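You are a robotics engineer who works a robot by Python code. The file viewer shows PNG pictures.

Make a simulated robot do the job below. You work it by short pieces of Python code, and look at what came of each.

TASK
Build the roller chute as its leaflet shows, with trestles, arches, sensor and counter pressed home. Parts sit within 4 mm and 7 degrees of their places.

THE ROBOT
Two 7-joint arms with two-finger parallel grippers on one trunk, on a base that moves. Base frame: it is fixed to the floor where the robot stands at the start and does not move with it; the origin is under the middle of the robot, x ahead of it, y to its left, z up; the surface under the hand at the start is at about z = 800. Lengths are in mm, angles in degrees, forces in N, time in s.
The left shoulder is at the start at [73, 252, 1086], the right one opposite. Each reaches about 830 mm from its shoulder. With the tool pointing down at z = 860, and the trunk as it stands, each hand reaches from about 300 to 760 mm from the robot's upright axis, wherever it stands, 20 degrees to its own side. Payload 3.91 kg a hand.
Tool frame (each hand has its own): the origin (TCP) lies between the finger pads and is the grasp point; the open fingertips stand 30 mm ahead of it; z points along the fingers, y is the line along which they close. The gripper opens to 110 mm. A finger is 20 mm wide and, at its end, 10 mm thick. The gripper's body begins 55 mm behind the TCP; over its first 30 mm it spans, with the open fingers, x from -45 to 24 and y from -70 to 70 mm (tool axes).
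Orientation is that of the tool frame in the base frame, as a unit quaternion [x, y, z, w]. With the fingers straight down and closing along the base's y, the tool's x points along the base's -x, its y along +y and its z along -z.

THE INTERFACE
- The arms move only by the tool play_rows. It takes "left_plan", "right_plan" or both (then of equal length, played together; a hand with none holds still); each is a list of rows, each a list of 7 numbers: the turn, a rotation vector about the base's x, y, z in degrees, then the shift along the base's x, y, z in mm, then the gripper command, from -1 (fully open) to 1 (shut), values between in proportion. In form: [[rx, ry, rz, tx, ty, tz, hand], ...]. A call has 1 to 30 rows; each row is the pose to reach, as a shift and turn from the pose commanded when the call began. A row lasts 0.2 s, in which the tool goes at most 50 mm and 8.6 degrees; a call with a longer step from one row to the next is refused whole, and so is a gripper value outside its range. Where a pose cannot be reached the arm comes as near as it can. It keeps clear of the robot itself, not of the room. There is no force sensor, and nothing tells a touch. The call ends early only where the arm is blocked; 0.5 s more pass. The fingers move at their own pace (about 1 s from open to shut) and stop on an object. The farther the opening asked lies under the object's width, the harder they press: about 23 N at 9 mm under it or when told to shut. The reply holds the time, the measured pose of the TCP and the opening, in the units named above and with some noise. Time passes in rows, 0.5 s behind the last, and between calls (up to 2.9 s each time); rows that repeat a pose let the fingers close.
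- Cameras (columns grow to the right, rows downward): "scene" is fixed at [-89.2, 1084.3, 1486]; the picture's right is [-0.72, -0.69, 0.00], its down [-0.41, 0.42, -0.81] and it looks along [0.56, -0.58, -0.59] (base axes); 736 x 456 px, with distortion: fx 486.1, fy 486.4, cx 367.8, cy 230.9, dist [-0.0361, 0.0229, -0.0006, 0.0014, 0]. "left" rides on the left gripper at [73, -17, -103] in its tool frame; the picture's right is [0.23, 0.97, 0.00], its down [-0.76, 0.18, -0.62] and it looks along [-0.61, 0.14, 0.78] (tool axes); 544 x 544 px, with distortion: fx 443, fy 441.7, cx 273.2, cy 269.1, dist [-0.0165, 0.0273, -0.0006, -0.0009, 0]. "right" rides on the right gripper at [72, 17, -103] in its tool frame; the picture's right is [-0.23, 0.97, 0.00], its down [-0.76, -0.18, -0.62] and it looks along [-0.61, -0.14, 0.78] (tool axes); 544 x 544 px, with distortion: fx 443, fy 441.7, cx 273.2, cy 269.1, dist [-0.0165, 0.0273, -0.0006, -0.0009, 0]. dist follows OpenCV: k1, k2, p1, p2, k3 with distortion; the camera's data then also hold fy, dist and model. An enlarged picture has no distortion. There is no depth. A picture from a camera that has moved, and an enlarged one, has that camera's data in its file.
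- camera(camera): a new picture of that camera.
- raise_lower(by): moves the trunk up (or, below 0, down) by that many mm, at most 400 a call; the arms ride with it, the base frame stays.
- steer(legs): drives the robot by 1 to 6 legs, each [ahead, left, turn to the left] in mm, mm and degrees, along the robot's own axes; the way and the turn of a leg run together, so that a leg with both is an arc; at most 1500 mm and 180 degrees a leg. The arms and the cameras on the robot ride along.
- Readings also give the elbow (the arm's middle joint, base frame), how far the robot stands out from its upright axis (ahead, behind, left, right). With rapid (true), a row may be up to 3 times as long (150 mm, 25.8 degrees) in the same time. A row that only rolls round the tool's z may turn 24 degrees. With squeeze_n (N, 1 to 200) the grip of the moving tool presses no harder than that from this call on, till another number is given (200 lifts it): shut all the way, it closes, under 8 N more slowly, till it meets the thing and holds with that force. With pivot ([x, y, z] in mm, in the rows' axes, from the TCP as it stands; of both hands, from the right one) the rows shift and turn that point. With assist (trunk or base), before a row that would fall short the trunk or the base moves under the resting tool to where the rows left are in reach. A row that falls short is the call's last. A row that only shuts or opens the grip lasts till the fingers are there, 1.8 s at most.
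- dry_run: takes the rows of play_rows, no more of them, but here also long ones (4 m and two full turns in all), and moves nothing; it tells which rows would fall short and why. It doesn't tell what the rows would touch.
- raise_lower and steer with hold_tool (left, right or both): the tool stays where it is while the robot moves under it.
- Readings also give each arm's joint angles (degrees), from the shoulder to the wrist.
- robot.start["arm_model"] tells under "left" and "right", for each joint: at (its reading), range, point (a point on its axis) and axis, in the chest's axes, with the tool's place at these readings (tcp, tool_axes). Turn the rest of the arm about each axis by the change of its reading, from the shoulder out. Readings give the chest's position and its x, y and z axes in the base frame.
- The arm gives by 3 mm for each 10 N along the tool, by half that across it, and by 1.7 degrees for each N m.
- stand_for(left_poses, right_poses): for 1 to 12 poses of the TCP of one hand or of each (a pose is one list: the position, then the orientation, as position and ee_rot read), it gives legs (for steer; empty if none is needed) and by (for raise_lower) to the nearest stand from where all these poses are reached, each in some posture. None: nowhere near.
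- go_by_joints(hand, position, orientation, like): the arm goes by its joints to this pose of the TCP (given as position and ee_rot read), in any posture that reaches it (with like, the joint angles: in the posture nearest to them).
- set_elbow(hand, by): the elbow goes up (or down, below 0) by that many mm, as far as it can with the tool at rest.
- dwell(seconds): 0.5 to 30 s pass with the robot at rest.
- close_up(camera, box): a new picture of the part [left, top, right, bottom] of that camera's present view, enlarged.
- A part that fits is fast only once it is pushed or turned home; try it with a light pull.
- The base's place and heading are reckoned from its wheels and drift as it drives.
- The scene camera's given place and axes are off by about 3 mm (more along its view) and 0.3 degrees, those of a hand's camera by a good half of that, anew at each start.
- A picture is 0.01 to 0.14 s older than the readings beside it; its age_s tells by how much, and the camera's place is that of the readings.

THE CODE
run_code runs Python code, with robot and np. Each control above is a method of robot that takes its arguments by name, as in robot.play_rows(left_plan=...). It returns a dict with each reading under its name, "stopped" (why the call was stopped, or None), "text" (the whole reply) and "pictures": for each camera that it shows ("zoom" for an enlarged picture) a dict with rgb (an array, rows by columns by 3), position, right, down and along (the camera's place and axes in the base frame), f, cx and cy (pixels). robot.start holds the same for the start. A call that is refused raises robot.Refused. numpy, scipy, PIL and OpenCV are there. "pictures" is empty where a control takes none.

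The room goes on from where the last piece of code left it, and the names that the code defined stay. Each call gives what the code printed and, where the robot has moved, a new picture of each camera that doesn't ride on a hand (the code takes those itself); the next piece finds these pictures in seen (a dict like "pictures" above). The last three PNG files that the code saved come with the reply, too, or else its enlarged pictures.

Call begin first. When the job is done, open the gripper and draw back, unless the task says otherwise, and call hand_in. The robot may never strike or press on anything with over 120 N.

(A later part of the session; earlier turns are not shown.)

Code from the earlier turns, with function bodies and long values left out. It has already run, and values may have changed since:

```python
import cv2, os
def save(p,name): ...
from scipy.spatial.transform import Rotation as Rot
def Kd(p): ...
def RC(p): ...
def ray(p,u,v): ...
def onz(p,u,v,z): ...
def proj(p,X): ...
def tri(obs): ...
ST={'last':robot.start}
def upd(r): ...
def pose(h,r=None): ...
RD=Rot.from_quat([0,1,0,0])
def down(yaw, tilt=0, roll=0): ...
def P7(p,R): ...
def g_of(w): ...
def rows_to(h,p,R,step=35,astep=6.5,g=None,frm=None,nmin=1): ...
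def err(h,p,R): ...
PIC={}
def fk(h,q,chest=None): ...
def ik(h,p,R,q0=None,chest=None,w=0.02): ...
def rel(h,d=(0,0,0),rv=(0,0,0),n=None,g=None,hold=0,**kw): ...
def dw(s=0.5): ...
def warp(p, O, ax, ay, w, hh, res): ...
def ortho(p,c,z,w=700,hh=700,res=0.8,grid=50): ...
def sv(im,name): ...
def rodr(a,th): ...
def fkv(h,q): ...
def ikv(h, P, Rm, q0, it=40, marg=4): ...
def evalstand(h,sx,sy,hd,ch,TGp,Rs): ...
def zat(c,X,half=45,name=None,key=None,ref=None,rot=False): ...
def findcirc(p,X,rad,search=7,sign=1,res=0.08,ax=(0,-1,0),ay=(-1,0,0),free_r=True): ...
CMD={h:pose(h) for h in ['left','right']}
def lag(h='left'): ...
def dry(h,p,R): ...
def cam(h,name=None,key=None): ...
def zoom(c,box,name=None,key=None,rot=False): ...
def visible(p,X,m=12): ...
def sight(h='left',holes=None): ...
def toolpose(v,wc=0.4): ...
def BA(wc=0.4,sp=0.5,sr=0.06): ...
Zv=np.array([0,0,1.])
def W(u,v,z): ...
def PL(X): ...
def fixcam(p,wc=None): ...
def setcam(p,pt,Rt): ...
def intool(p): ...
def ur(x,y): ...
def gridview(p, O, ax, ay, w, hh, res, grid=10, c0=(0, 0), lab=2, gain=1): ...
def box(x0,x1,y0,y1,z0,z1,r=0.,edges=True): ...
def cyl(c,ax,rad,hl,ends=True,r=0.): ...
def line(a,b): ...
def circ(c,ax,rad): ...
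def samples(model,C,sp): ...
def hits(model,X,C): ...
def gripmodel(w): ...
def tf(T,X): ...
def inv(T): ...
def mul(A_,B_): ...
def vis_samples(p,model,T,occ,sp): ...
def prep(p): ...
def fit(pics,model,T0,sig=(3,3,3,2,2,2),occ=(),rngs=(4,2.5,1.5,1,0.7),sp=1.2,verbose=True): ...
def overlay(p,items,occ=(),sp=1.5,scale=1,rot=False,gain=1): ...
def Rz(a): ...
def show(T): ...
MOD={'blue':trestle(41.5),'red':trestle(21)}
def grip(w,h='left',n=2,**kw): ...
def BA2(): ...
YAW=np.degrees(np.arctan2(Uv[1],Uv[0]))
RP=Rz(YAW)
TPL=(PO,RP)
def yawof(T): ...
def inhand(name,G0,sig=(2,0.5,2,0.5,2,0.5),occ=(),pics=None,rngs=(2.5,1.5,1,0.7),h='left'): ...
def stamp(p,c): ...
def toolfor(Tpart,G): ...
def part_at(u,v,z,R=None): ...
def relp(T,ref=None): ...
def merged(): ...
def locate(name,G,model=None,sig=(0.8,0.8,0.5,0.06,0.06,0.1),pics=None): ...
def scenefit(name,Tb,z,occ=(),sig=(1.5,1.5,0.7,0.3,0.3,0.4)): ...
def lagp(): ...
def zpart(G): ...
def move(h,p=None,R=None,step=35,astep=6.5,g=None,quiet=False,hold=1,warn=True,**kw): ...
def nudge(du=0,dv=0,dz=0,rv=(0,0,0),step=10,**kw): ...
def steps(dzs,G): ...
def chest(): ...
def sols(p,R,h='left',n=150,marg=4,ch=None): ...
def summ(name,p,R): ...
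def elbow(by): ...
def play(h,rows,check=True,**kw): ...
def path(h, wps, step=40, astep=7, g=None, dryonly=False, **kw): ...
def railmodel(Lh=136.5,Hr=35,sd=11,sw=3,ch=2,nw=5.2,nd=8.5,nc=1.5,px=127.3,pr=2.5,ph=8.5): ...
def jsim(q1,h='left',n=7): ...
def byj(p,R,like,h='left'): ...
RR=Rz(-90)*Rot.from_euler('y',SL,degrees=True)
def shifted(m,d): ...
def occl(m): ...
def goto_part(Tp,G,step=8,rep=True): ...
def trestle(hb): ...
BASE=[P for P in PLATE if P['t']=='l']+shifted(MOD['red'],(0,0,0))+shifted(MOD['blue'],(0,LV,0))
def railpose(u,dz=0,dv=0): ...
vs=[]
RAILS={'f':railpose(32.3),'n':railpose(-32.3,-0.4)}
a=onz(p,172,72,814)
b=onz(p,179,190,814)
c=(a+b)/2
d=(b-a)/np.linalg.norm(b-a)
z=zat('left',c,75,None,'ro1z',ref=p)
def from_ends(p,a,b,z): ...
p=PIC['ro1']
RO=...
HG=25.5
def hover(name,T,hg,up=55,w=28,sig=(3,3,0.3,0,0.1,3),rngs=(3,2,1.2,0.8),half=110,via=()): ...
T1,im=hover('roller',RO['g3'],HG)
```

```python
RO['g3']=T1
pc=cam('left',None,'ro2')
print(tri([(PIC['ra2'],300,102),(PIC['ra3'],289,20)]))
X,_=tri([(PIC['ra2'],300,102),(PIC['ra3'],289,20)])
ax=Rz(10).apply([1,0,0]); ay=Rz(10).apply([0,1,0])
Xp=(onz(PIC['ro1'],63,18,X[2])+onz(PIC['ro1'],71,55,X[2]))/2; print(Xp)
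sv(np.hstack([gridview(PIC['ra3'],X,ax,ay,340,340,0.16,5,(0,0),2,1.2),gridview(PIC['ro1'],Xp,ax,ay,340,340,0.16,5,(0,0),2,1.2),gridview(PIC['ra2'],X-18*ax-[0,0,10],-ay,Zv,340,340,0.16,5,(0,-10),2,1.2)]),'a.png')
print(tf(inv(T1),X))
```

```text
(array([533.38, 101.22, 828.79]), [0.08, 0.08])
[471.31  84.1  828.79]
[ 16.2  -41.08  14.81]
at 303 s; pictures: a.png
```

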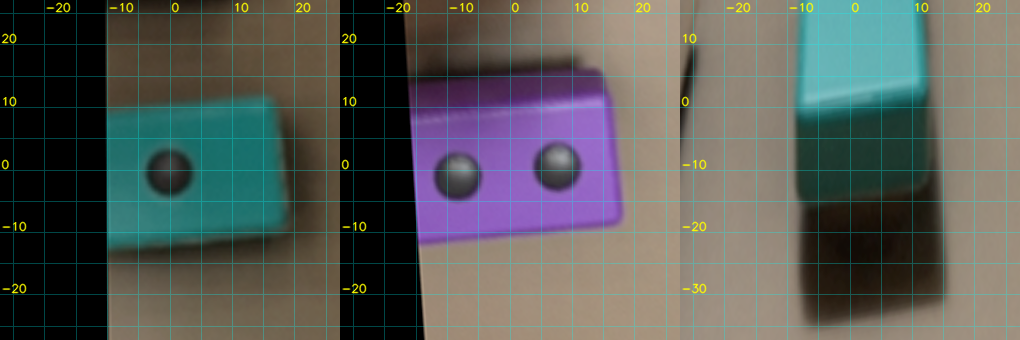

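```python
def pick(name,T,hg,w,lift=100,R=None,sig=(1.2,0.3,1,0.01,0.8,0.5),zb=(200,70,400,270)):
    R=R or down(yawof(T)); zt=-R.apply([0,0,1]); g=T[0]+zt*hg
    grip(w); move('left',g+[0,0,22],R,step=20,quiet=True); move('left',g,R,step=10,quiet=True); print('lag',lag()[0]); grip(0,n=3); dw()
    G0=mul(inv((g,R)),T)
    move('left',g+[0,0,6],R,step=3,quiet=True); move('left',g+[0,0,lift],R,step=25,quiet=True); dw()
    G,qs=inhand(name,G0,sig=sig,pics=[zoom('left',zb)])
    return G,overlay(qs[0],[(MOD[name],G)],sp=1.5,gain=1.3)
def ASM():
    return [(BASE,TPL),(MOD['rail'],RAILS['f']),(MOD['rail'],RAILS['n'])]
def xform(m,T):
    # only lines and small parts: keep as separate item
    return (m,T)
RC0=np.array([0,97.45,34.7]); 
def slot(i,h=0,u=0):  # i=1..9 from the blue end
    return RC0+RR.apply([28*(i-5),0,26.5+h])+[u,0,0]
PLACED={}
def locate2(name,G,items=None,p=None,sig=(0.8,0.8,0.5,0.06,0.06,0.1)):
    # camera pose against the rails and trestles; returns part pose in the plate frame
    p=p or cam('left'); Tb=mul(p['tool'],G); items=items or ASM(); occ0=[(MOD[name],Tb)]+[(MOD[n.split('_')[0]],T) for n,T in PLACED.items()]
    ds=[];ws=[]
    for i,(m_,T) in enumerate(items):
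        try:
            fit.info=None; T2=fit([p],m_,T,(sig[0],sig[1],sig[2],0.01,0.01,0.01),occ0+[it for j,it in enumerate(items) if j!=i],rngs=(1.8,1.1,0.8),verbose=False)
        except ValueError: continue
        Rw=T[1].as_matrix(); Hh=Rw@fit.info[:3,:3]@Rw.T; ds.append(T2[0]-T[0]); ws.append(Hh)
    d=np.linalg.solve(sum(ws),sum(w@x for w,x in zip(ws,ds)))
    Tc=(Tb[0]-d,Tb[1]); print('   cam shift',RP.inv().apply(d),[np.round(RP.inv().apply(x),1).tolist() for x in ds])
    return Tc,p
import inspect
_src_fit=fit
def fit(pics,model,T0,sig=(3,3,3,2,2,2),occ=(),rngs=(4,2.5,1.5,1,0.7),sp=1.2,verbose=True):
    sig=np.maximum(np.array(sig,float),1e-3); x=np.zeros(6)
    def TT(x): return mul(T0,(x[:3],Rot.from_rotvec(x[3:],degrees=True)))
    for rg in rngs:
        T=TT(x); Js=[];rs=[];ws=[]
        for p in pics:
            try: X,Tn,uv,dep=vis_samples(p,model,T,occ,sp)
            except Exception: continue
            if len(X)<3: continue
            t2=proj(p,tf(T,X+0.2*Tn))-uv; t2/=np.linalg.norm(t2,axis=1,keepdims=True)+1e-9; n2=np.c_[-t2[:,1],t2[:,0]]
            k=p['f']/dep; R_=np.maximum(rg*k,2.5); ss=np.linspace(-1,1,41)
            lg=prep(p); sm=np.maximum(0.7,R_/20)[:,None]
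            def samp(off):
                o=0
                for tt in (-0.4,0,0.4):
                    q=uv[:,None,:]+(ss[None]*R_[:,None]+off)[...,None]*n2[:,None,:]+(tt*k)[:,None,None]*t2[:,None,:]
                    o=o+cv2.remap(lg,q[...,0].astype(np.float32),q[...,1].astype(np.float32),cv2.INTER_LINEAR,borderMode=cv2.BORDER_REPLICATE)
                return o/3
            g=np.linalg.norm(samp(sm)-samp(-sm),axis=2); gw=g*np.exp(-0.5*(ss/0.9)**2)
            pk=np.zeros_like(g,bool); pk[:,1:-1]=(g[:,1:-1]>=g[:,:-2])&(g[:,1:-1]>=g[:,2:]); gw=gw*pk
            i=np.clip(gw.argmax(1),1,39); ar=np.arange(len(i)); a_,b_,c_=g[ar,i-1],g[ar,i],g[ar,i+1]
            sub=np.clip(0.5*(a_-c_)/(a_-2*b_+c_-1e-9),-1,1); r=(ss[i]+sub*0.05)*R_/k
            w=np.clip((gw[ar,i]-0.03)/0.12,0,1)*np.minimum(1,k/3)
            J=np.zeros((len(X),6))
            for j in range(6):
                dx=x.copy(); dx[j]+=0.05; J[:,j]=((proj(p,tf(TT(dx),X))-uv)*n2).sum(1)/k/0.05
            Js.append(J);rs.append(r);ws.append(w)
        J=np.vstack(Js);r=np.concatenate(rs);w=np.concatenate(ws); dx=np.zeros(6)
        for it in range(12):
            c=max(0.25,rg*(0.7 if it<4 else 0.3)); e=r-J@dx; ww=w/(1+(e/c)**2)**2
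            Hs=J.T@(J*ww[:,None])+np.diag(1/sig**2); dx=np.linalg.solve(Hs,J.T@(ww*r)-x/sig**2)
        x=x+dx
    e=r-J@dx; inl=(np.abs(e)<0.35)&(w>0.2); fit.info=Hs; fit.frac=inl.mean(); fit.x=x
    if verbose: print('fit d',x,'inl %d/%d'%(inl.sum(),len(e)))
    return TT(x)
G,im=pick('roller',RO['g3'],HG,28,lift=120)
RROLL=down(YAW,0,-30)
def rollerpose(i,h): return (W(*slot(i,h)),RROLL*RD.inv())
Tt=toolfor(rollerpose(1,45),G)
path('left',[([500,380,975],down(YAW)),(W(0,100,170),down(YAW,0,-20)),Tt])
move('left',*toolfor(rollerpose(1,16),G),step=15); dw()
Tc,p=locate2('roller',G); print(*relp(Tc),'want',slot(1,16))
sv(np.hstack([im,overlay(p,[(MOD['roller'],mul(p['tool'],G))]+ASM(),sp=2)]),'a.png')
zat('scene',W(*slot(1,10)),38,'b.png')
```

```text
opening 27.7
lag [-0.41  0.3   0.22]
opening 18.5
fit d [-0.37  0.1   0.02  0.   -0.11 -0.02] inl 80/92
in hand [ 0.37  0.1  25.48] [-0.   -0.11  0.02]
left cmd [398.41 808.09 954.07] lag [0.59 0.71 1.33] [ 0.07  0.22 -0.18] open 18.5 q [86.7, 109.8, -92.2, 82.6, 68.6, -66.0, 3.1] elbow [167.7, 581.0, 1230.9]
left cmd [397.76 811.05 925.23] lag [ 0.84 -1.15 -0.13] [-0.05  0.29 -0.04] open 18.5 q [85.5, 107.5, -96.3, 80.5, 69.1, -61.3, 5.3]
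   cam shift [ 0.3  -0.82 -0.06] [[0.3, -0.8, -0.2], [0.3, -0.8, -0.0], [0.3, -0.8, -0.1]]
[  0.42 204.71  89.13] [29.98  0.16  0.07] want [ -0.   204.39  88.67]
at 315 s; pictures: scene, a.png, b.png
```

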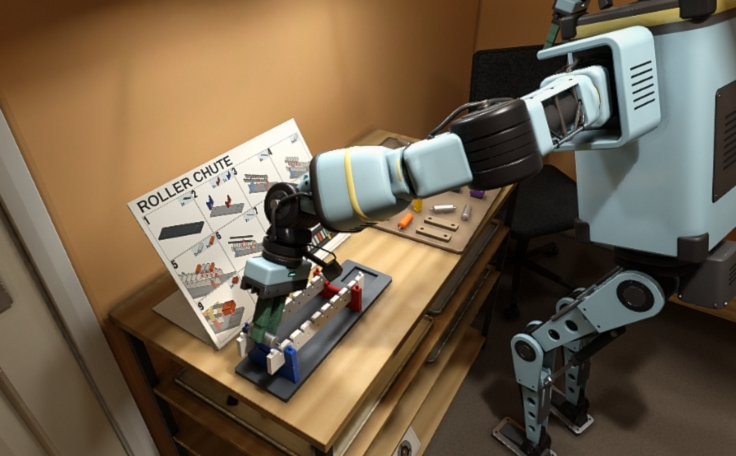

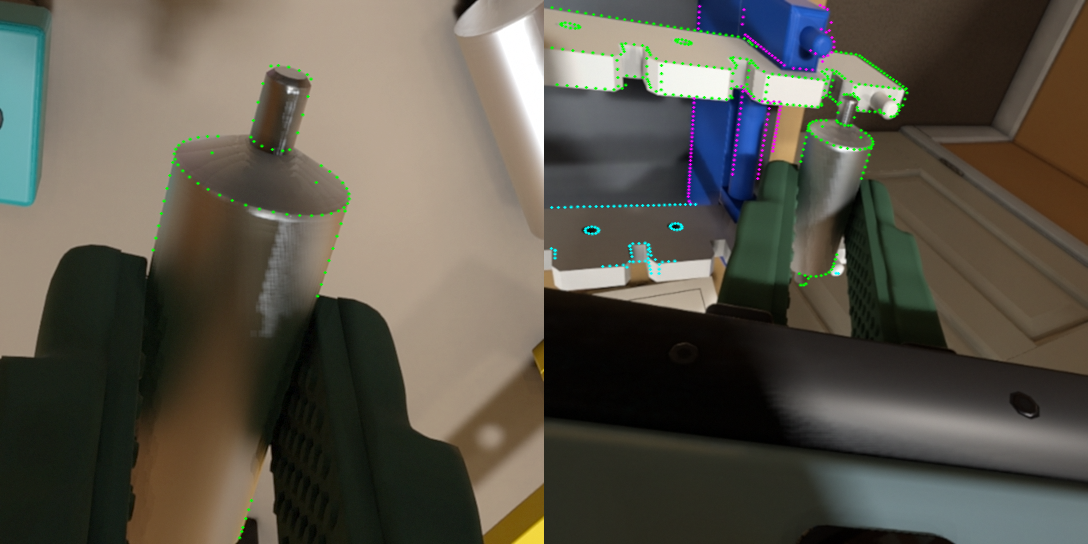

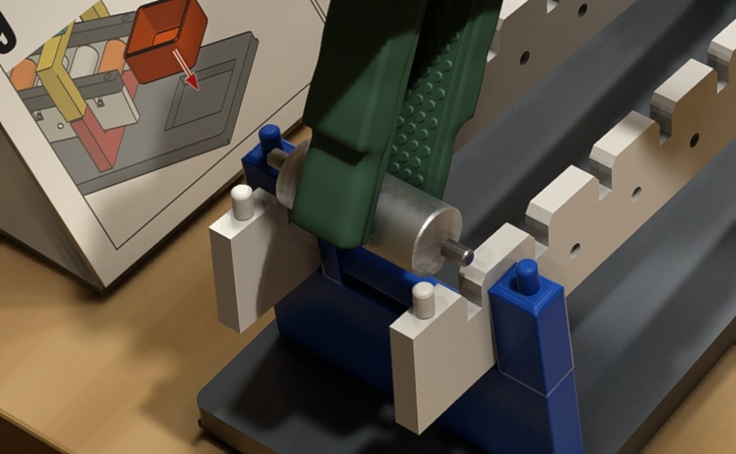

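```python
def seat_roller(i,G,Tc,hs=(9,5,2.5)):
    off=relp(Tc)[0]-relp(mul(CMD['left'],G))[0]; off[2]=np.clip(off[2],-0.5,0.5)
    for k,h_ in enumerate(hs):
        tgt=slot(i,h_)-off
        move('left',*toolfor((W(*tgt),RROLL*RD.inv()),G),step=5,quiet=True,warn=False); dw()
        Tc,p=locate2('roller',G); e=relp(Tc)[0]-slot(i,h_); print(' h',h_,'err',e,'lag',*lagp())
        if k==0: off[:2]=0.5*off[:2]+0.5*(relp(Tc)[0]-tgt)[:2]
        if e[2]>2.0: raise RuntimeError('roller caught')
    return p
def release_roller(i,name):
    grip(24,n=3); dw()
    pt,R=CMD['left']; move('left',pt-R.apply([0,0,14]),R,step=5,quiet=True); move('left',pt-R.apply([0,0,40])+[0,0,15],R,step=20,quiet=True,g=g_of(70)); dw()
    p=cam('left'); z=zat('left',W(*slot(i)),120,ref=p)
    Tv=fit([p],MOD['rail'],RAILS['n'],(0.8,0.8,0.6,0.01,0.01,0.01),[(BASE,TPL)],rngs=(1.8,1.1,0.8),verbose=False); d=Tv[0]-RAILS['n'][0]
    T=fit([z],MOD['roller'],(W(*slot(i))+d,RP),(1.5,1.5,2,0.01,2,2),ASM()[1:],rngs=(2.5,1.5,0.8)); print('seated err',relp(T)[0]-slot(i)-RP.inv().apply(d),relp(T)[1])
    PLACED['roller_%d'%i]=(W(*slot(i)),RP)
    return overlay(z,[(MOD['roller'],(W(*slot(i))+d,RP))],ASM()[1:],sp=2,gain=1.2)
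p=seat_roller(1,G,Tc)
im=release_roller(1,'g3')
z=zat('scene',W(*slot(1,0)),38); sv(np.hstack([im[45:499],z['rgb'][:,100:640]]),'a.png')
```

```text
cam shift [-0.59 -1.11 -0.43] [[-0.2, -1.2, -0.3], [-0.7, -0.3, -0.2], [-0.7, -1.2, -0.3]]
 h 9 err [0.05 0.44 0.16] lag [-0.67 -1.36 -0.52] [ 0.01  0.29 -0.04]
   cam shift [-0.22 -0.54 -0.12] [[-0.3, -0.5, -0.2], [-0.2, -0.4, -0.1], [-0.2, -0.6, -0.1]]
 h 5 err [ 0.1   0.19 -0.01] lag [-0.3   0.01  0.26] [ 0.01  0.29 -0.04]
   cam shift [-0.48 -0.38 -0.26] [[-0.5, -0.4, -0.2], [-0.6, -0.3, -0.3], [-0.5, -0.4, -0.2]]
 h 2.5 err [ 0.17  0.19 -0.01] lag [-1.02  1.13  0.95] [ 0.01  0.29 -0.04]
opening 23.6
fit d [-0.3   0.08 -0.31 -0.   -0.32  0.06] inl 145/158
seated err [-0.3   0.08 -0.31] [-0.   -0.32  0.06]
at 323 s; pictures: scene, a.png
```

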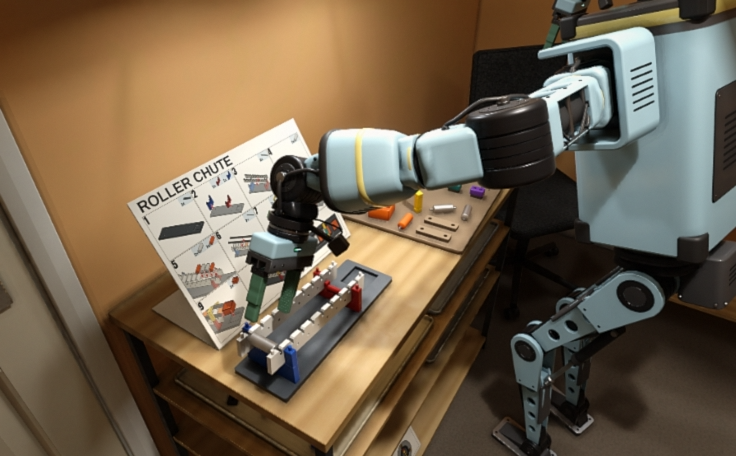

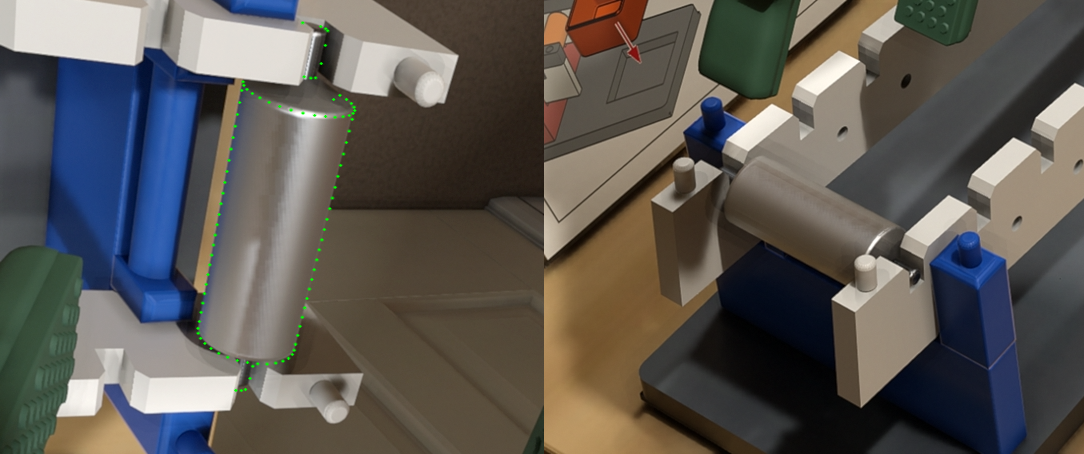

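```python
def to_tray(R):
    return [(CMD['left'][0]+[0,0,15],CMD['left'][1]),([490,480,985],down(0)),([530,300,965],R)]
def place_roller(i,G):
    Tt=toolfor(rollerpose(i,45),G); mid=W(0,min(100,slot(i)[1]-30),170)
    path('left',[([510,330,975],down(0)),(mid,down(YAW,0,-20)),Tt],step=45,astep=8)
    move('left',*toolfor(rollerpose(i,16),G),step=15,quiet=True); dw()
    G2,qs=inhand('roller',G,sig=(1,0.3,1,0.01,0.8,0.5),pics=[zoom('left',(200,70,400,270))])
    assert np.linalg.norm(G2[0]-G[0])<1.0 and fit.frac>0.5
    Tc,p=locate2('roller',G); e=relp(Tc)[0]-slot(i,16); print('hover err',e,relp(Tc)[1]); assert np.abs(e).max()<2.2
    seat_roller(i,G,Tc); return release_roller(i,'')
def roller_cycle(key,i,w=28,go=True):
    T=RO[key]; R=down(yawof(T))
    if go: path('left',to_tray(down(np.clip(yawof(T),-45,30))),step=45,astep=8)
    T1,im1=hover('roller',T,HG); sv(im1,'a.png')
    assert fit.frac>0.55 and np.linalg.norm(fit.x[:3])<3.5
    RO[key]=T1
    G,im2=pick('roller',T1,HG,w,lift=110); sv(np.hstack([im1,im2]),'a.png'); ST['G']=G
    assert fit.frac>0.5 and 17<ST['last']['left_opening']<21
    im3=place_roller(i,G)
    sv(np.hstack([cv2.resize(x,(400,400),interpolation=cv2.INTER_AREA) for x in (im1,im2,im3)]),'a.png')
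roller_cycle('g4',2)
```

```text
left cmd [530. 300. 965.] lag [-0.1 -0.1 -0.1] [ 0.25 -0.05 -0.34] open 70.2 q [94.0, 75.9, -80.8, 128.6, 82.9, -87.7, 89.5] elbow [348.7, 550.3, 1173.7]
left cmd [492.3  206.3  894.48] lag [1.1  0.4  0.92] [-0.05 -0.15 -0.28] open 70.2 q [85.7, 60.8, -86.6, 132.7, 69.2, -85.0, 131.2] elbow [409.6, 502.0, 1121.8]
fit d [ 0.42  0.04 -0.02 -0.    0.    0.37] inl 140/182
pos [492.53 206.66 813.96] ypr [52.19  0.    0.  ]
opening 28.2
lag [-0.23 -0.56  1.84]
opening 18.4
fit d [-0.72  0.04 -0.22  0.   -0.12 -0.02] inl 83/95
in hand [ 0.72  0.04 25.72] [-0.   -0.11  0.02]
left cmd [404.71 780.89 951.39] lag [-1.11 -0.29  0.31] [ 0.   -0.18 -0.05] open 18.4 q [86.7, 110.7, -92.1, 89.0, 66.5, -68.0, 8.8] elbow [162.7, 577.3, 1229.5]
fit d [-0.08 -0.01 -0.02 -0.    0.02 -0.03] inl 81/95
in hand [ 0.8   0.02 25.75] [-0.   -0.09  0.05]
   cam shift [-0.16 -0.76 -0.15] [[-0.1, -0.8, -0.1], [-0.2, -0.7, -0.1], [-0.2, -0.8, -0.1]]
hover err [-0.01  0.94 -0.32] [29.83  0.04  0.13]
   cam shift [-0.25 -0.14  0.02] [[-0.4, -0.1, -0.0], [-0.2, -0.1, -0.1], [-0.2, -0.2, 0.1]]
 h 9 err [ 0.57 -0.41 -0.27] lag [-0.33  0.42 -1.21] [-0.14 -0.09  0.09]
   cam shift [-0.01 -0.55 -0.08] [[-0.1, -0.6, -0.1], [-0.0, -0.4, -0.1], [-0.0, -0.6, -0.1]]
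 h 5 err [ 0.37 -0.12 -0.1 ] lag [ 0.33  0.13 -0.63] [-0.03 -0.1   0.09]
   cam shift [-0.35 -0.72 -0.03] [[-0.4, -0.7, -0.1], [-0.2, -0.5, -0.2], [-0.4, -0.8, -0.0]]
 h 2.5 err [ 0.48 -0.3   0.35] lag [-0.92 -0.68 -0.24] [-0.18 -0.2   0.05]
opening 23.7
fit d [ 0.07 -0.29 -0.06 -0.   -0.16  0.19] inl 144/160
seated err [ 0.07 -0.29 -0.06] [-0.   -0.16  0.19]
at 349 s; pictures: scene, a.png
```

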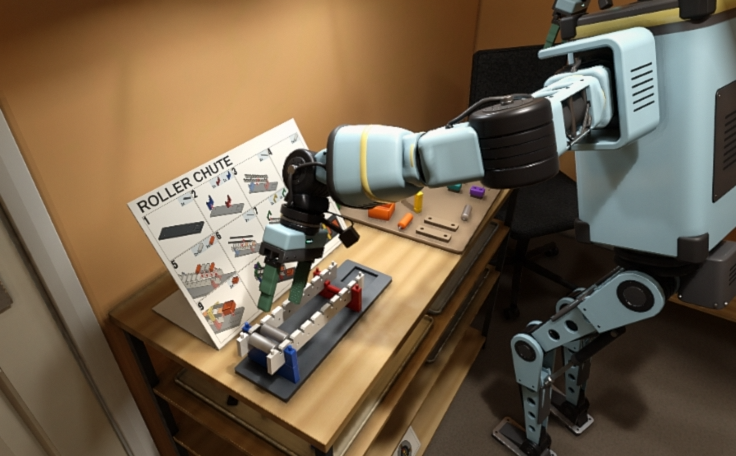

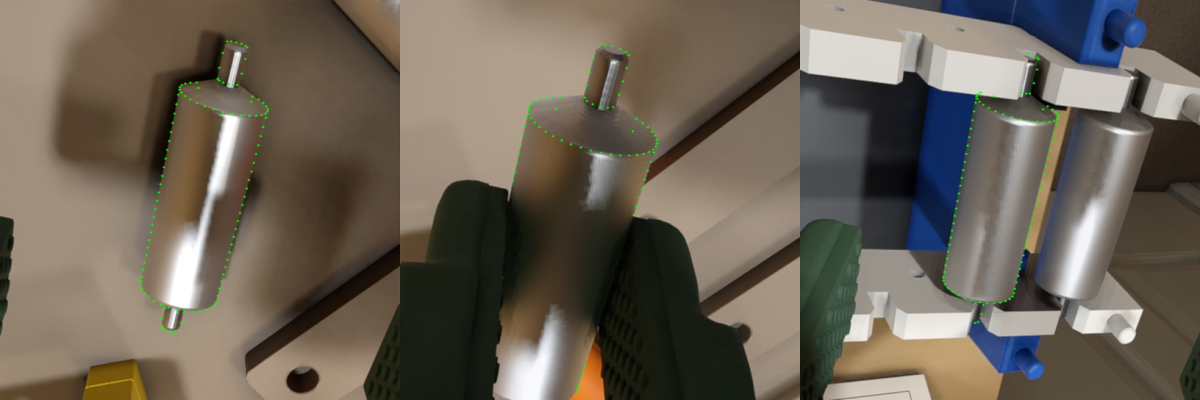

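```python
def roller_cycle(key,i,w=28,go=True,lift=100):
    T=RO[key]; R=down(yawof(T))
    if go: path('left',to_tray(down(np.clip(yawof(T),-45,30))),step=45,astep=8)
    T1,im1=hover('roller',T,HG); sv(im1,'a.png')
    assert fit.frac>0.55 and np.linalg.norm(fit.x[:3])<3.5
    RO[key]=T1
    G,im2=pick('roller',T1,HG,w,lift=lift); sv(np.hstack([im1,im2]),'a.png'); ST['G']=G
    assert fit.frac>0.5 and 17<ST['last']['left_opening']<21
    im3=place_roller(i,G)
    sv(np.hstack([cv2.resize(x,(400,400),interpolation=cv2.INTER_AREA) for x in (im1,im2,im3)]),'a.png')
roller_cycle('g5',3,lift=70)
```

```text
left cmd [530. 300. 965.] lag [-1.7  1.5  0.4] [0.15 0.06 0.23] open 69.6 q [97.5, 76.2, -83.8, 128.8, 83.6, -87.1, 15.0] elbow [349.5, 548.9, 1176.0]
left cmd [438.08 180.7  894.5 ] lag [-0.18  0.   -0.3 ] [ 0.25 -0.03  0.17] open 69.6 q [86.2, 57.3, -91.0, 141.9, 65.3, -87.5, 26.2] elbow [422.2, 488.2, 1111.2]
fit d [ 0.9   0.34 -0.   -0.    0.   -0.08] inl 153/182
pos [438.75 180.01 814.  ] ypr [-66.58   0.    -0.  ]
opening 27.5
lag [ 0.05  0.49 -0.4 ]
opening 18.4
fit d [-0.54  0.02 -0.2  -0.   -0.1   0.03] inl 82/93
in hand [ 0.54  0.02 25.7 ] [ 0.   -0.09 -0.03]
left cmd [410.46 753.67 948.46] lag [ 0.54 -0.27 -0.56] [ 0.1  -0.07  0.03] open 18.4 q [85.8, 111.1, -91.2, 94.7, 64.9, -70.1, 13.8] elbow [158.9, 580.2, 1237.0]
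fit d [-0.07 -0.01 -0.   -0.    0.01 -0.02] inl 77/95
in hand [ 0.61  0.01 25.7 ] [-0.   -0.08 -0.  ]
   cam shift [-0.26 -0.81 -0.07] [[-0.3, -0.5, -0.2], [-0.2, -0.8, -0.2], [-0.2, -0.8, -0.1]]
hover err [0.48 0.71 0.73] [30.01 -0.11 -0.03]
   cam shift [-0.72 -1.18 -0.24] [[-0.6, -0.0, -0.0], [-0.2, -0.5, -0.3], [-0.7, -1.3, -0.3]]
 h 9 err [0.31 0.12 0.32] lag [-1.18 -0.51  1.15] [-0.04 -0.19 -0.  ]
   cam shift [-0.29 -0.34  0.11] [[-0.4, -0.1, -0.1], [0.0, -0.2, -0.1], [-0.3, -0.4, 0.0]]
 h 5 err [ 0.17 -0.21 -0.08] lag [ 0.38  0.87 -0.07] [-0.04 -0.19 -0.  ]
   cam shift [-0.59 -0.67 -0.19] [[-0.7, -0.5, -0.2], [-0.4, -0.5, -0.3], [-0.6, -0.7, -0.2]]
 h 2.5 err [ 0.3  -0.07 -0.19] lag [ 0.4   0.7  -0.59] [-0.03 -0.11  0.14]
opening 23.4
fit d [-0.21 -0.28 -0.16 -0.    0.03  0.1 ] inl 140/157
seated err [-0.21 -0.28 -0.16] [-0.    0.03  0.1 ]
at 374 s; pictures: scene, a.png
```

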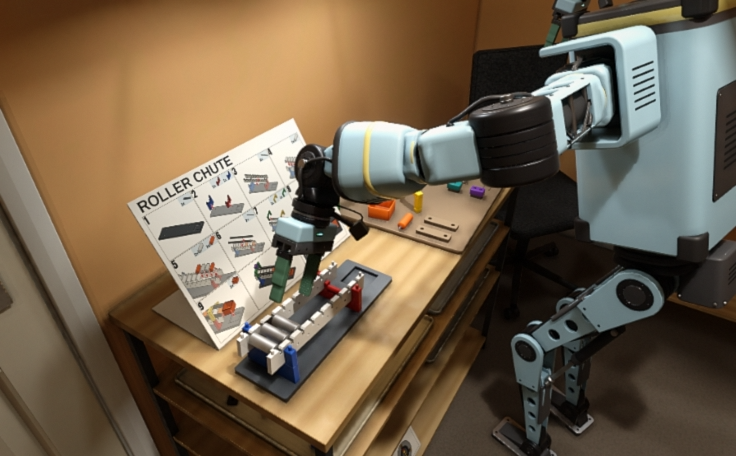

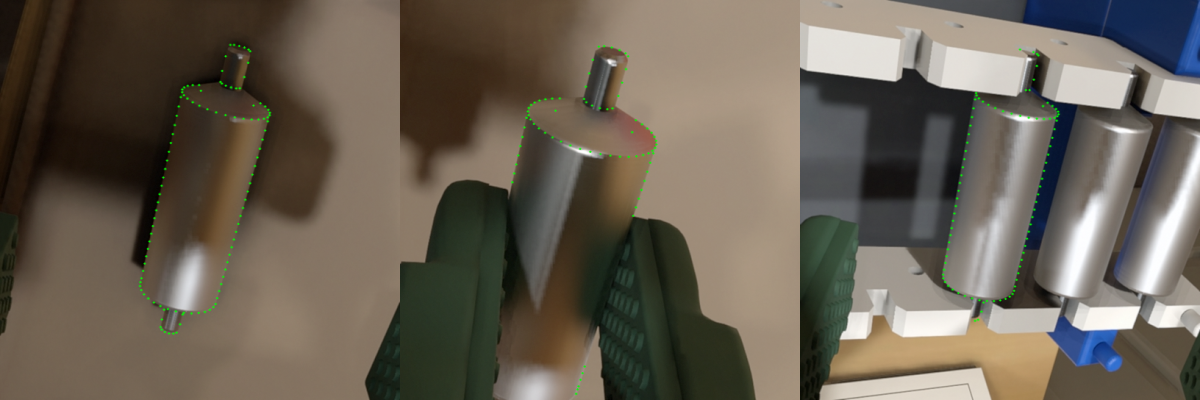

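```python
path('left',to_tray(down(-30)),step=45,astep=8)
path('left',[([540,-10,960],down(-50,5))],g=-1); dw(); p1=cam('left',None,'su1')
path('left',[([720,60,960],down(-20,-5))]); dw(); p2=cam('left',None,'su2')
sv(np.hstack([p1['rgb'][:400],p2['rgb'][:400]]),'a.png')
```

```text
left cmd [530. 300. 965.] lag [-0.4  0.8  0.6] [0.36 0.02 0.2 ] open 70.5 q [89.7, 75.4, -77.4, 128.1, 82.0, -88.2, 29.7] elbow [348.0, 548.2, 1167.9]
left cmd [540. -10. 960.] lag [-1.  -1.2  0.9] [-0.17  0.02  0.01] open 109.9 q [97.8, 18.2, -84.7, 103.5, 82.7, -97.7, 42.0] elbow [528.8, 283.3, 1134.4]
left cmd [720.  60. 960.] lag [0.8 0.5 0.8] [-0.1   0.36  0.05] open 109.9 q [99.6, 23.8, -81.7, 77.5, 77.0, -88.2, 40.0] elbow [529.7, 316.7, 1146.4]
at 382 s; pictures: scene, a.png
```

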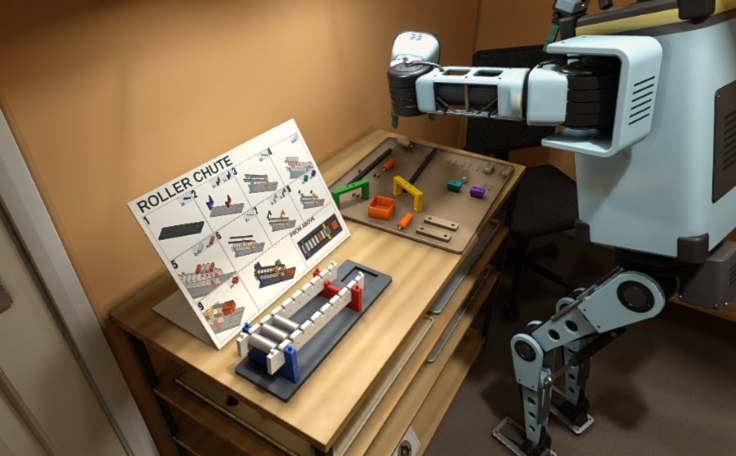

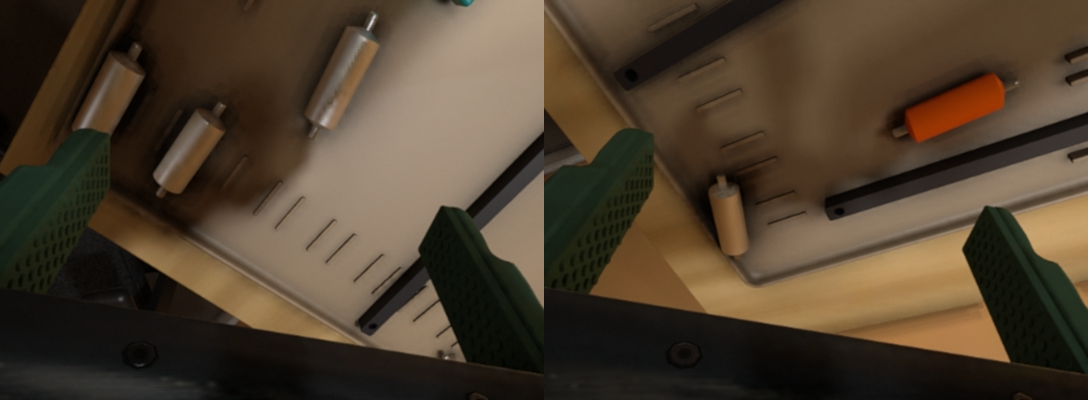

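```python
RO['g2']=from_ends(p1,(374,14),(311,138),814); RO['g6']=from_ends(p1,(222,104),(159,196),814)
a=onz(p1,138,44,814); b=onz(p1,95,112,814); d=(b-a)/np.linalg.norm(b-a); RO['g7']=(a+35.5*d,Rz(np.degrees(np.arctan2(d[1],d[0]))))
RO['o1']=from_ends(p2,(894-544,133),(1019-544,83),814)
a=onz(p2,722-544,177,814); b=onz(p2,736-544,248,814); d=(b-a)/np.linalg.norm(b-a); RO['g1']=(a+35.5*d,Rz(np.degrees(np.arctan2(d[1],d[0]))))
for k,p in (('g2',p1),('g6',p1),('g7',p1),('o1',p2),('g1',p2)):
    RO[k]=fit([p],MOD['roller'],RO[k],(3,3,0.3,0,0.1,3),rngs=(3,2,1.2,0.8)); print(k,show(RO[k]))
ims=[]
for k,p in (('g7',p1),('g6',p1),('g1',p2)):
    T=RO[k]; ims.append(gridview(p,T[0],T[1].apply([1,0,0]),T[1].apply([0,1,0]),360,360,0.3,10,(0,0),2,1.6))
sv(np.hstack(ims),'a.png')
```

```text
fit d [-0.08 -0.34 -0.01  0.    0.   -0.54] inl 116/184
g2 pos [548.28  30.11 813.99] ypr [-62.07   0.    -0.  ]
fit d [-0.6  -0.39  0.01 -0.   -0.   -0.31] inl 151/183
g6 pos [528.08 -62.67 814.01] ypr [-74.88  -0.     0.  ]
fit d [-0.48  1.98  0.    0.   -0.    3.  ] inl 93/128
g7 pos [479.43 -78.28 814.  ] ypr [-74.9  -0.   -0. ]
fit d [ 0.53 -0.57 -0.02  0.   -0.    1.35] inl 119/178
o1 pos [749.56 128.17 813.98] ypr [-70.78  -0.    -0.  ]
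fit d [-1.96 -0.83 -0.01 -0.   -0.    0.21] inl 146/185
g1 pos [812.17 -17.22 813.99] ypr [-5.32 -0.   -0.  ]
at 382 s; pictures: a.png
```

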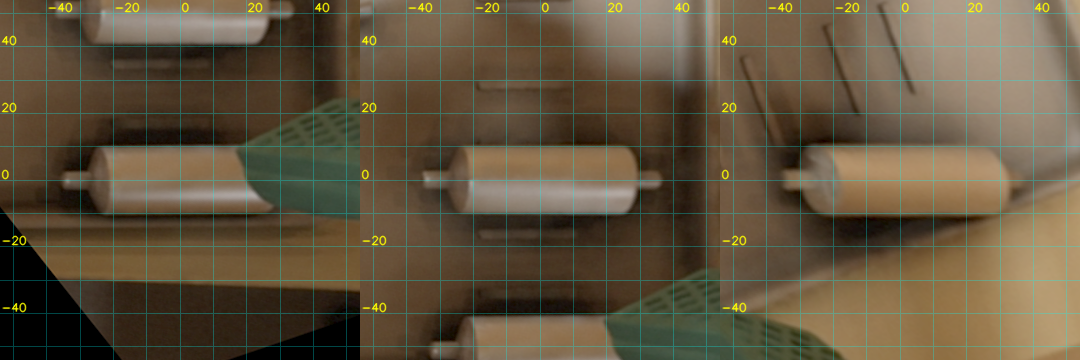

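```python
roller_cycle('g2',4,go=False)
```

```text
left cmd [548.28  30.11 894.49] lag [-1.08  0.59 -0.49] [0.06 0.1  0.06] open 70.0 q [92.7, 27.0, -90.1, 108.3, 73.0, -87.3, 26.8] elbow [512.9, 335.1, 1107.4]
fit d [-0.59 -0.37 -0.03 -0.    0.   -0.02] inl 166/182
pos [547.67  30.46 813.96] ypr [-62.09   0.    -0.  ]
opening 28.4
lag [-1.57  1.14 -1.86]
opening 18.8
fit d [ 0.48  0.02  0.13 -0.   -0.   -0.01] inl 81/92
in hand [-0.48  0.02 25.37] [0.   0.   0.01]
left cmd [415.32 726.4  945.24] lag [ 1.28 -0.7  -0.54] [ 0.08  0.09 -0.17] open 18.8 q [85.7, 111.3, -90.9, 100.2, 63.3, -72.4, 18.8] elbow [160.4, 579.4, 1233.4]
fit d [ 0.05  0.01  0.01  0.    0.01 -0.08] inl 70/92
in hand [-0.53  0.03 25.36] [0.   0.01 0.08]
   cam shift [-0.69 -0.49 -0.08] [[-0.1, -0.4, -0.2], [-0.6, -0.4, -0.1], [-0.8, -0.6, 0.1]]
hover err [1.59 0.54 0.45] [29.87 -0.05 -0.04]
   cam shift [-0.04 -0.38 -0.04] [[-0.0, -0.2, -0.1], [0.0, -0.3, -0.1], [-0.0, -0.4, -0.1]]
 h 9 err [-0.93 -0.28 -0.28] lag [0.93 0.41 0.31] [-0.05  0.06 -0.07]
   cam shift [-0.47 -0.4  -0.15] [[-0.4, -0.2, -0.1], [-0.4, -0.3, -0.2], [-0.5, -0.5, -0.1]]
 h 5 err [-0.07 -0.06 -0.54] lag [ 0.67  0.32 -0.61] [-0.05  0.06 -0.07]
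   cam shift [-0.56 -0.25 -0.08] [[-0.4, -0.1, -0.0], [-0.5, -0.0, -0.1], [-0.6, -0.3, -0.0]]
 h 2.5 err [-0.23  0.01 -0.77] lag [-0.39  0.39 -0.63] [-0.05  0.06 -0.07]
opening 23.4
fit d [-0.47 -0.26  0.03 -0.   -0.08  0.03] inl 135/155
seated err [-0.47 -0.26  0.03] [-0.   -0.08  0.03]
at 404 s; pictures: scene, a.png
```

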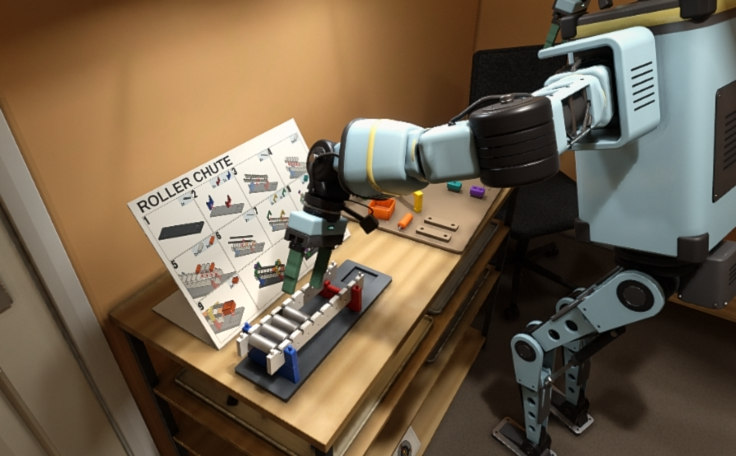

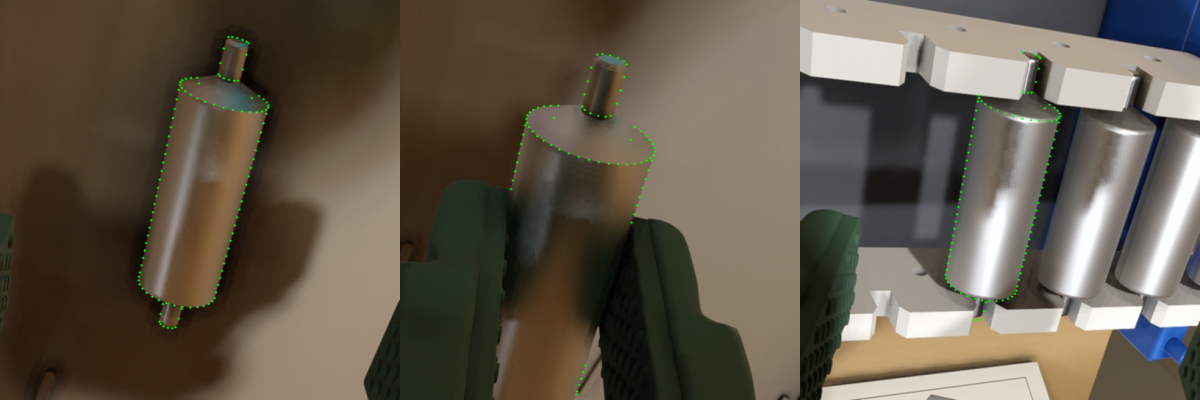

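```python
roller_cycle('g6',5)
```

```text
left cmd [530. 300. 965.] lag [-0.3  0.6  0.2] [ 0.02 -0.26 -0.03] open 69.5 q [93.4, 76.1, -81.2, 128.3, 82.6, -87.1, 14.2] elbow [347.4, 550.4, 1173.2]
left cmd [528.08 -62.67 894.51] lag [-0.68  0.37  0.59] [ 0.02 -0.16 -0.  ] open 69.5 q [92.4, 11.2, -90.2, 98.5, 72.4, -89.1, 19.8] elbow [521.2, 246.2, 1096.5]
fit d [-0.29  0.09 -0.01 -0.    0.   -0.04] inl 164/182
pos [528.09 -62.36 814.  ] ypr [-74.93   0.     0.  ]
opening 28.2
lag [-1.69 -0.64  0.3 ]
opening 18.5
fit d [ 0.28  0.03  0.1  -0.    0.01 -0.02] inl 73/93
in hand [-0.28  0.03 25.4 ] [-0.    0.01  0.02]
left cmd [421.47 699.21 942.34] lag [-0.37  1.69 -0.84] [ 0.07  0.11 -0.18] open 18.5 q [82.0, 110.8, -88.6, 104.8, 62.7, -73.4, 24.2] elbow [163.0, 579.9, 1244.4]
fit d [ 0.07  0.01  0.02 -0.    0.02 -0.1 ] inl 75/92
in hand [-0.35  0.04 25.38] [0.   0.04 0.12]
   cam shift [ 0.26 -0.71 -0.16] [[0.4, -0.7, -0.2], [0.2, -0.8, -0.1], [0.2, -0.7, -0.2]]
hover err [0.3  0.24 0.11] [30.16 -0.11 -0.14]
   cam shift [-0.64  0.2   0.03] [[-0.7, -0.0, -0.0], [-0.6, 0.4, 0.0], [-0.6, 0.1, 0.1]]
 h 9 err [ 0.24 -0.17 -0.33] lag [-1.54  0.55 -0.53] [-0.02  0.1  -0.18]
   cam shift [-0.76  0.25 -0.11] [[-0.7, -0.0, -0.0], [-0.7, 0.2, -0.1], [-0.8, 0.3, -0.1]]
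 h 5 err [ 0.67 -0.08 -0.13] lag [ 0.43  0.56 -0.35] [ 0.09  0.09 -0.18]
   cam shift [-0.52 -0.31 -0.17] [[-0.4, -0.5, -0.2], [-0.3, -0.2, -0.2], [-0.6, -0.3, -0.2]]
 h 2.5 err [ 0.35  0.01 -0.19] lag [-0.22  0.13 -1.06] [-0.02  0.1  -0.18]
opening 23.7
fit d [ 0.11 -0.34  0.32 -0.   -0.1   0.03] inl 143/160
seated err [ 0.11 -0.34  0.32] [-0.   -0.1   0.03]
at 431 s; pictures: scene, a.png
```

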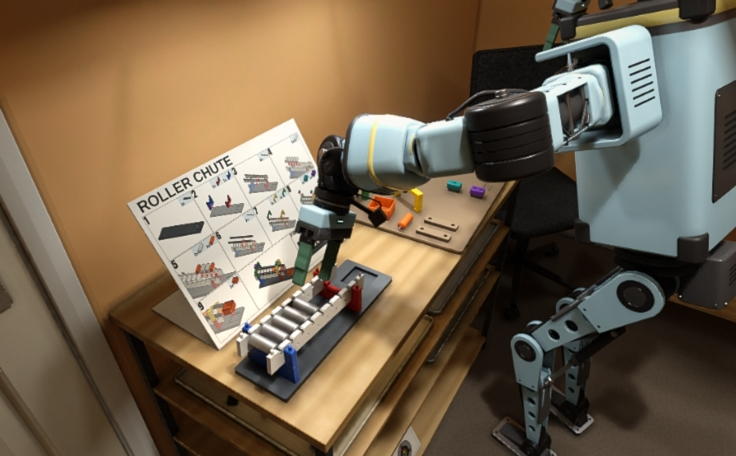

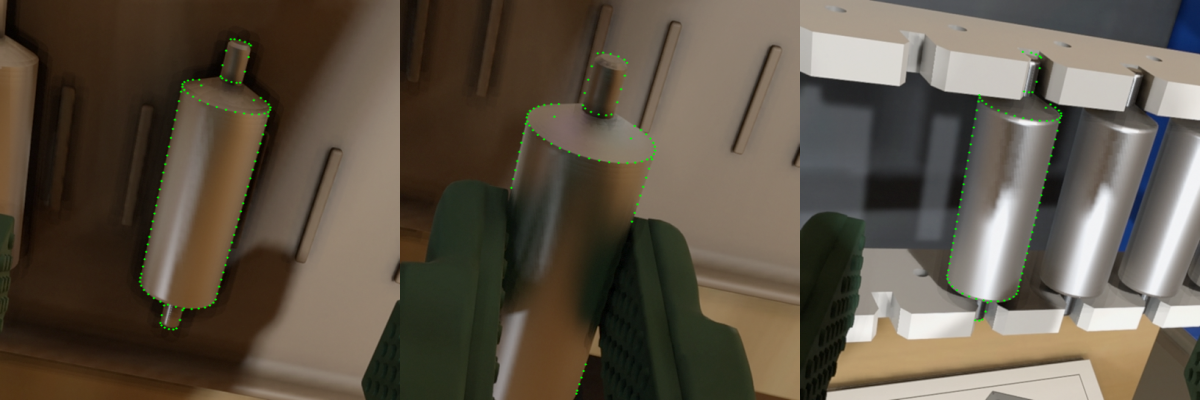

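```python
roller_cycle('o2',6)
```

```text
left cmd [530. 300. 965.] lag [ 0.3  0.4 -0.2] [ 0.21 -0.09  0.08] open 69.7 q [94.3, 76.0, -80.6, 128.6, 83.2, -87.8, 14.7] elbow [351.3, 548.0, 1171.8]
left cmd [524.12 316.34 894.49] lag [-0.32  0.26  0.81] [-0.02  0.16 -0.21] open 69.7 q [85.7, 76.9, -84.9, 125.7, 74.5, -78.4, -17.3] elbow [336.9, 551.2, 1154.4]
fit d [-0.82 -0.79 -0.05 -0.    0.    0.08] inl 162/182
pos [523.14 316.92 813.93] ypr [-74.43   0.     0.  ]
opening 27.7
lag [ 0.16  0.38 -0.33]
opening 18.6
fit d [ 1.    0.    0.09 -0.   -0.11  0.07] inl 82/90
in hand [-1.    0.   25.41] [-0.   -0.11 -0.07]
left cmd [426.75 671.88 939.43] lag [ 0.35  0.22 -0.33] [ 0.08  0.2  -0.21] open 18.6 q [82.9, 109.9, -88.7, 108.9, 61.8, -76.6, 28.1] elbow [170.3, 580.8, 1237.6]
fit d [ 0.05  0.01  0.03 -0.    0.   -0.03] inl 82/90
in hand [-1.05  0.01 25.38] [-0.   -0.11 -0.05]
   cam shift [-0.6  -0.6   0.17] [[-0.1, -0.7, 0.0], [-0.5, -0.2, 0.2], [-0.6, -0.4, 0.1]]
hover err [ 1.23  0.92 -0.02] [29.91  0.02 -0.09]
   cam shift [-0.85 -0.62  0.02] [[-0.6, -0.8, -0.0], [-0.7, -0.2, -0.1], [-0.8, -0.3, -0.1]]
 h 9 err [ 0.36 -0.17 -0.02] lag [ 0.69  0.56 -0.95] [-0.13  0.21 -0.22]
   cam shift [-0.85 -0.27 -0.12] [[-0.4, -0.4, -0.1], [-0.5, -0.2, -0.3], [-0.9, 0.1, -0.2]]
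 h 5 err [-0.54 -0.06  0.28] lag [-1.06  1.5   0.43] [-0.13  0.21 -0.22]
   cam shift [-0.29 -0.68  0.44] [[-0.1, -0.7, 0.1], [0.2, 0.1, 0.2], [-0.3, -0.5, 0.3]]
 h 2.5 err [-0.47 -0.24  0.45] lag [0.2  0.45 1.61] [-0.13  0.21 -0.22]
opening 24.0
fit d [-0.2  -0.23 -0.21 -0.    0.71  0.27] inl 142/155
seated err [-0.2  -0.23 -0.21] [-0.    0.71  0.27]
at 457 s; pictures: scene, a.png
```

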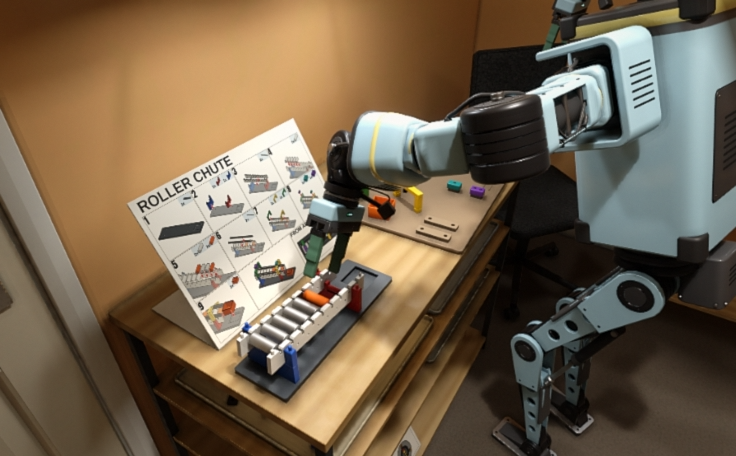

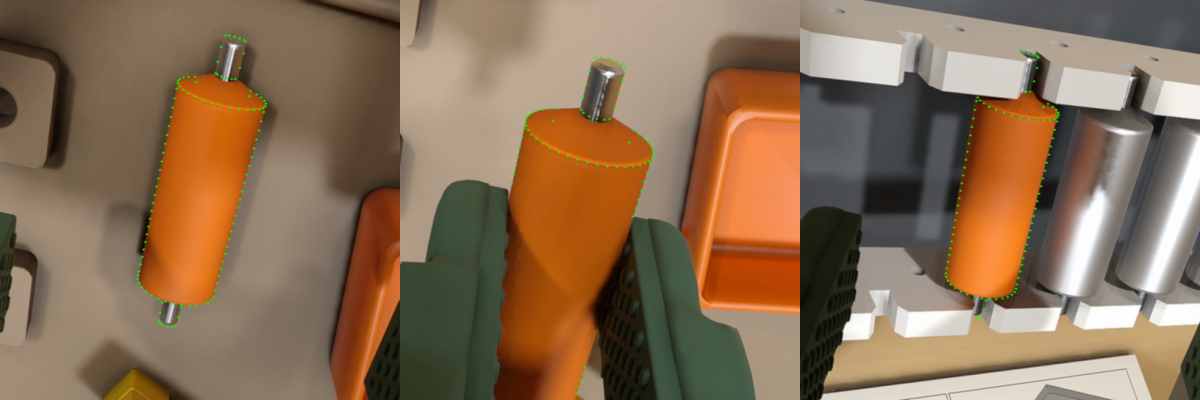

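```python
path('left',to_tray(down(-45)),step=45,astep=8)
T=RO['g7']; R=down(yawof(T)); ey=T[1].apply([0,1,0]); ex=T[1].apply([1,0,0])
path('left',[(T[0]+[0,0,100]+18*ey,R),(T[0]+[0,0,70]+5*ey,R)],g=-1); dw(); p=cam('left'); z1=zat('left',T[0],140,None,'rim1',ref=p)
RO['g7']=T=fit([z1],MOD['roller'],T,(3,3,0.3,0,0.1,3),rngs=(3,2,1.2,0.8)); print(show(T))
path('left',[(T[0]+[0,0,70]+10*ey,down(yawof(T),0,-35))]); dw(); p=cam('left'); z2=zat('left',T[0]-30*ex,140,None,'rim2',ref=p)
print(tf(inv(T),z1['position']),tf(inv(T),z2['position']))
sv(np.hstack([(255*(z['rgb']/255.)**0.7).astype(np.uint8) for z in (z1,z2)]),'a.png')
```

```text
left cmd [530. 300. 965.] lag [ 0.1  0.2 -1.2] [ 0.09  0.21 -0.03] open 69.9 q [94.5, 75.9, -80.9, 128.4, 83.5, -87.8, 14.4] elbow [351.1, 548.6, 1172.0]
left cmd [484.26 -76.98 884.  ] lag [-1.46  1.58  0.9 ] [-0.09  0.07  0.02] open 109.9 q [89.6, 8.8, -91.1, 102.9, 69.6, -90.2, 26.5] elbow [518.5, 230.7, 1083.2]
fit d [ 0.03  0.01  0.01 -0.    0.    0.49] inl 169/179
pos [479.44 -78.31 814.01] ypr [-74.42   0.     0.  ]
left cmd [489.1  -75.7  884.01] lag [ 0.5   0.6  -0.21] [-0.54 -0.06 -0.07] open 109.9 q [96.6, -2.7, -108.3, 107.6, 47.9, -103.4, 47.0] elbow [516.0, 164.5, 1114.7]
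[-74.09 -12.67 174.56] [-73.64 -64.39 144.83]
at 465 s; pictures: scene, a.png
```

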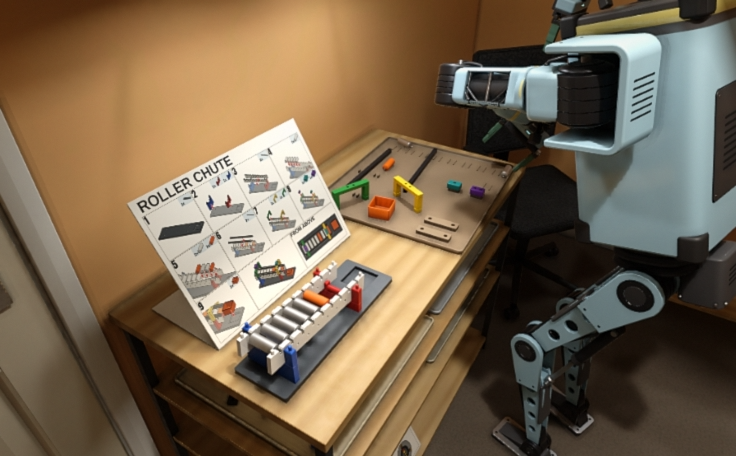

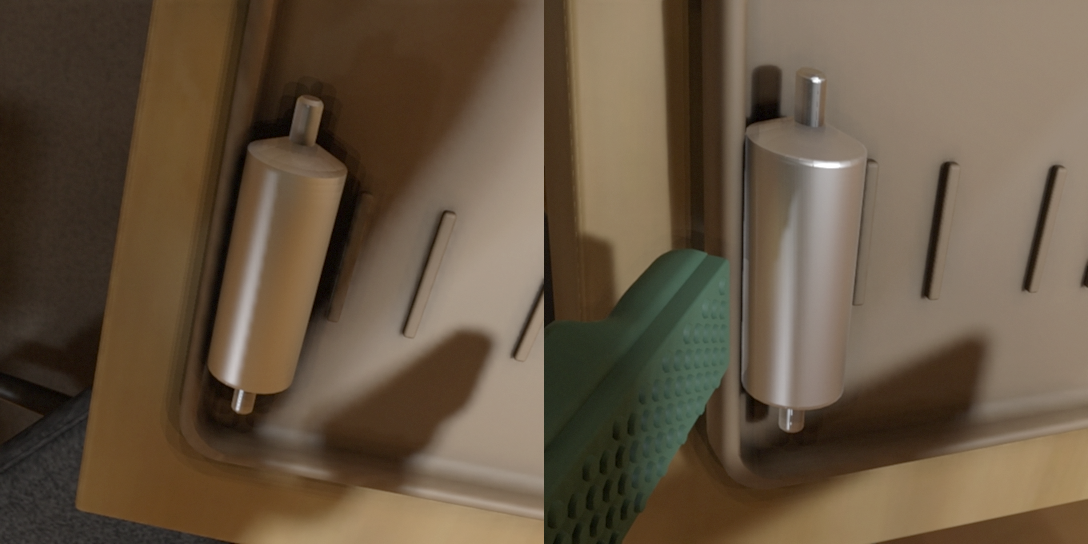

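```python
T=RO['g7']; ex=T[1].apply([1,0,0]); ey=T[1].apply([0,1,0]); O=T[0]-32*ex+[0,0,-4]-5*ey
sv(np.vstack([gridview(z,O,ey,-ex,900,300,0.07,2,(-5,32),2,1.7) for z in (PIC['rim1'],PIC['rim2'])]),'a.png')
zoom('scene',[425,225,505,275],'b.png')
```

```text
at 465 s; pictures: a.png, b.png
```

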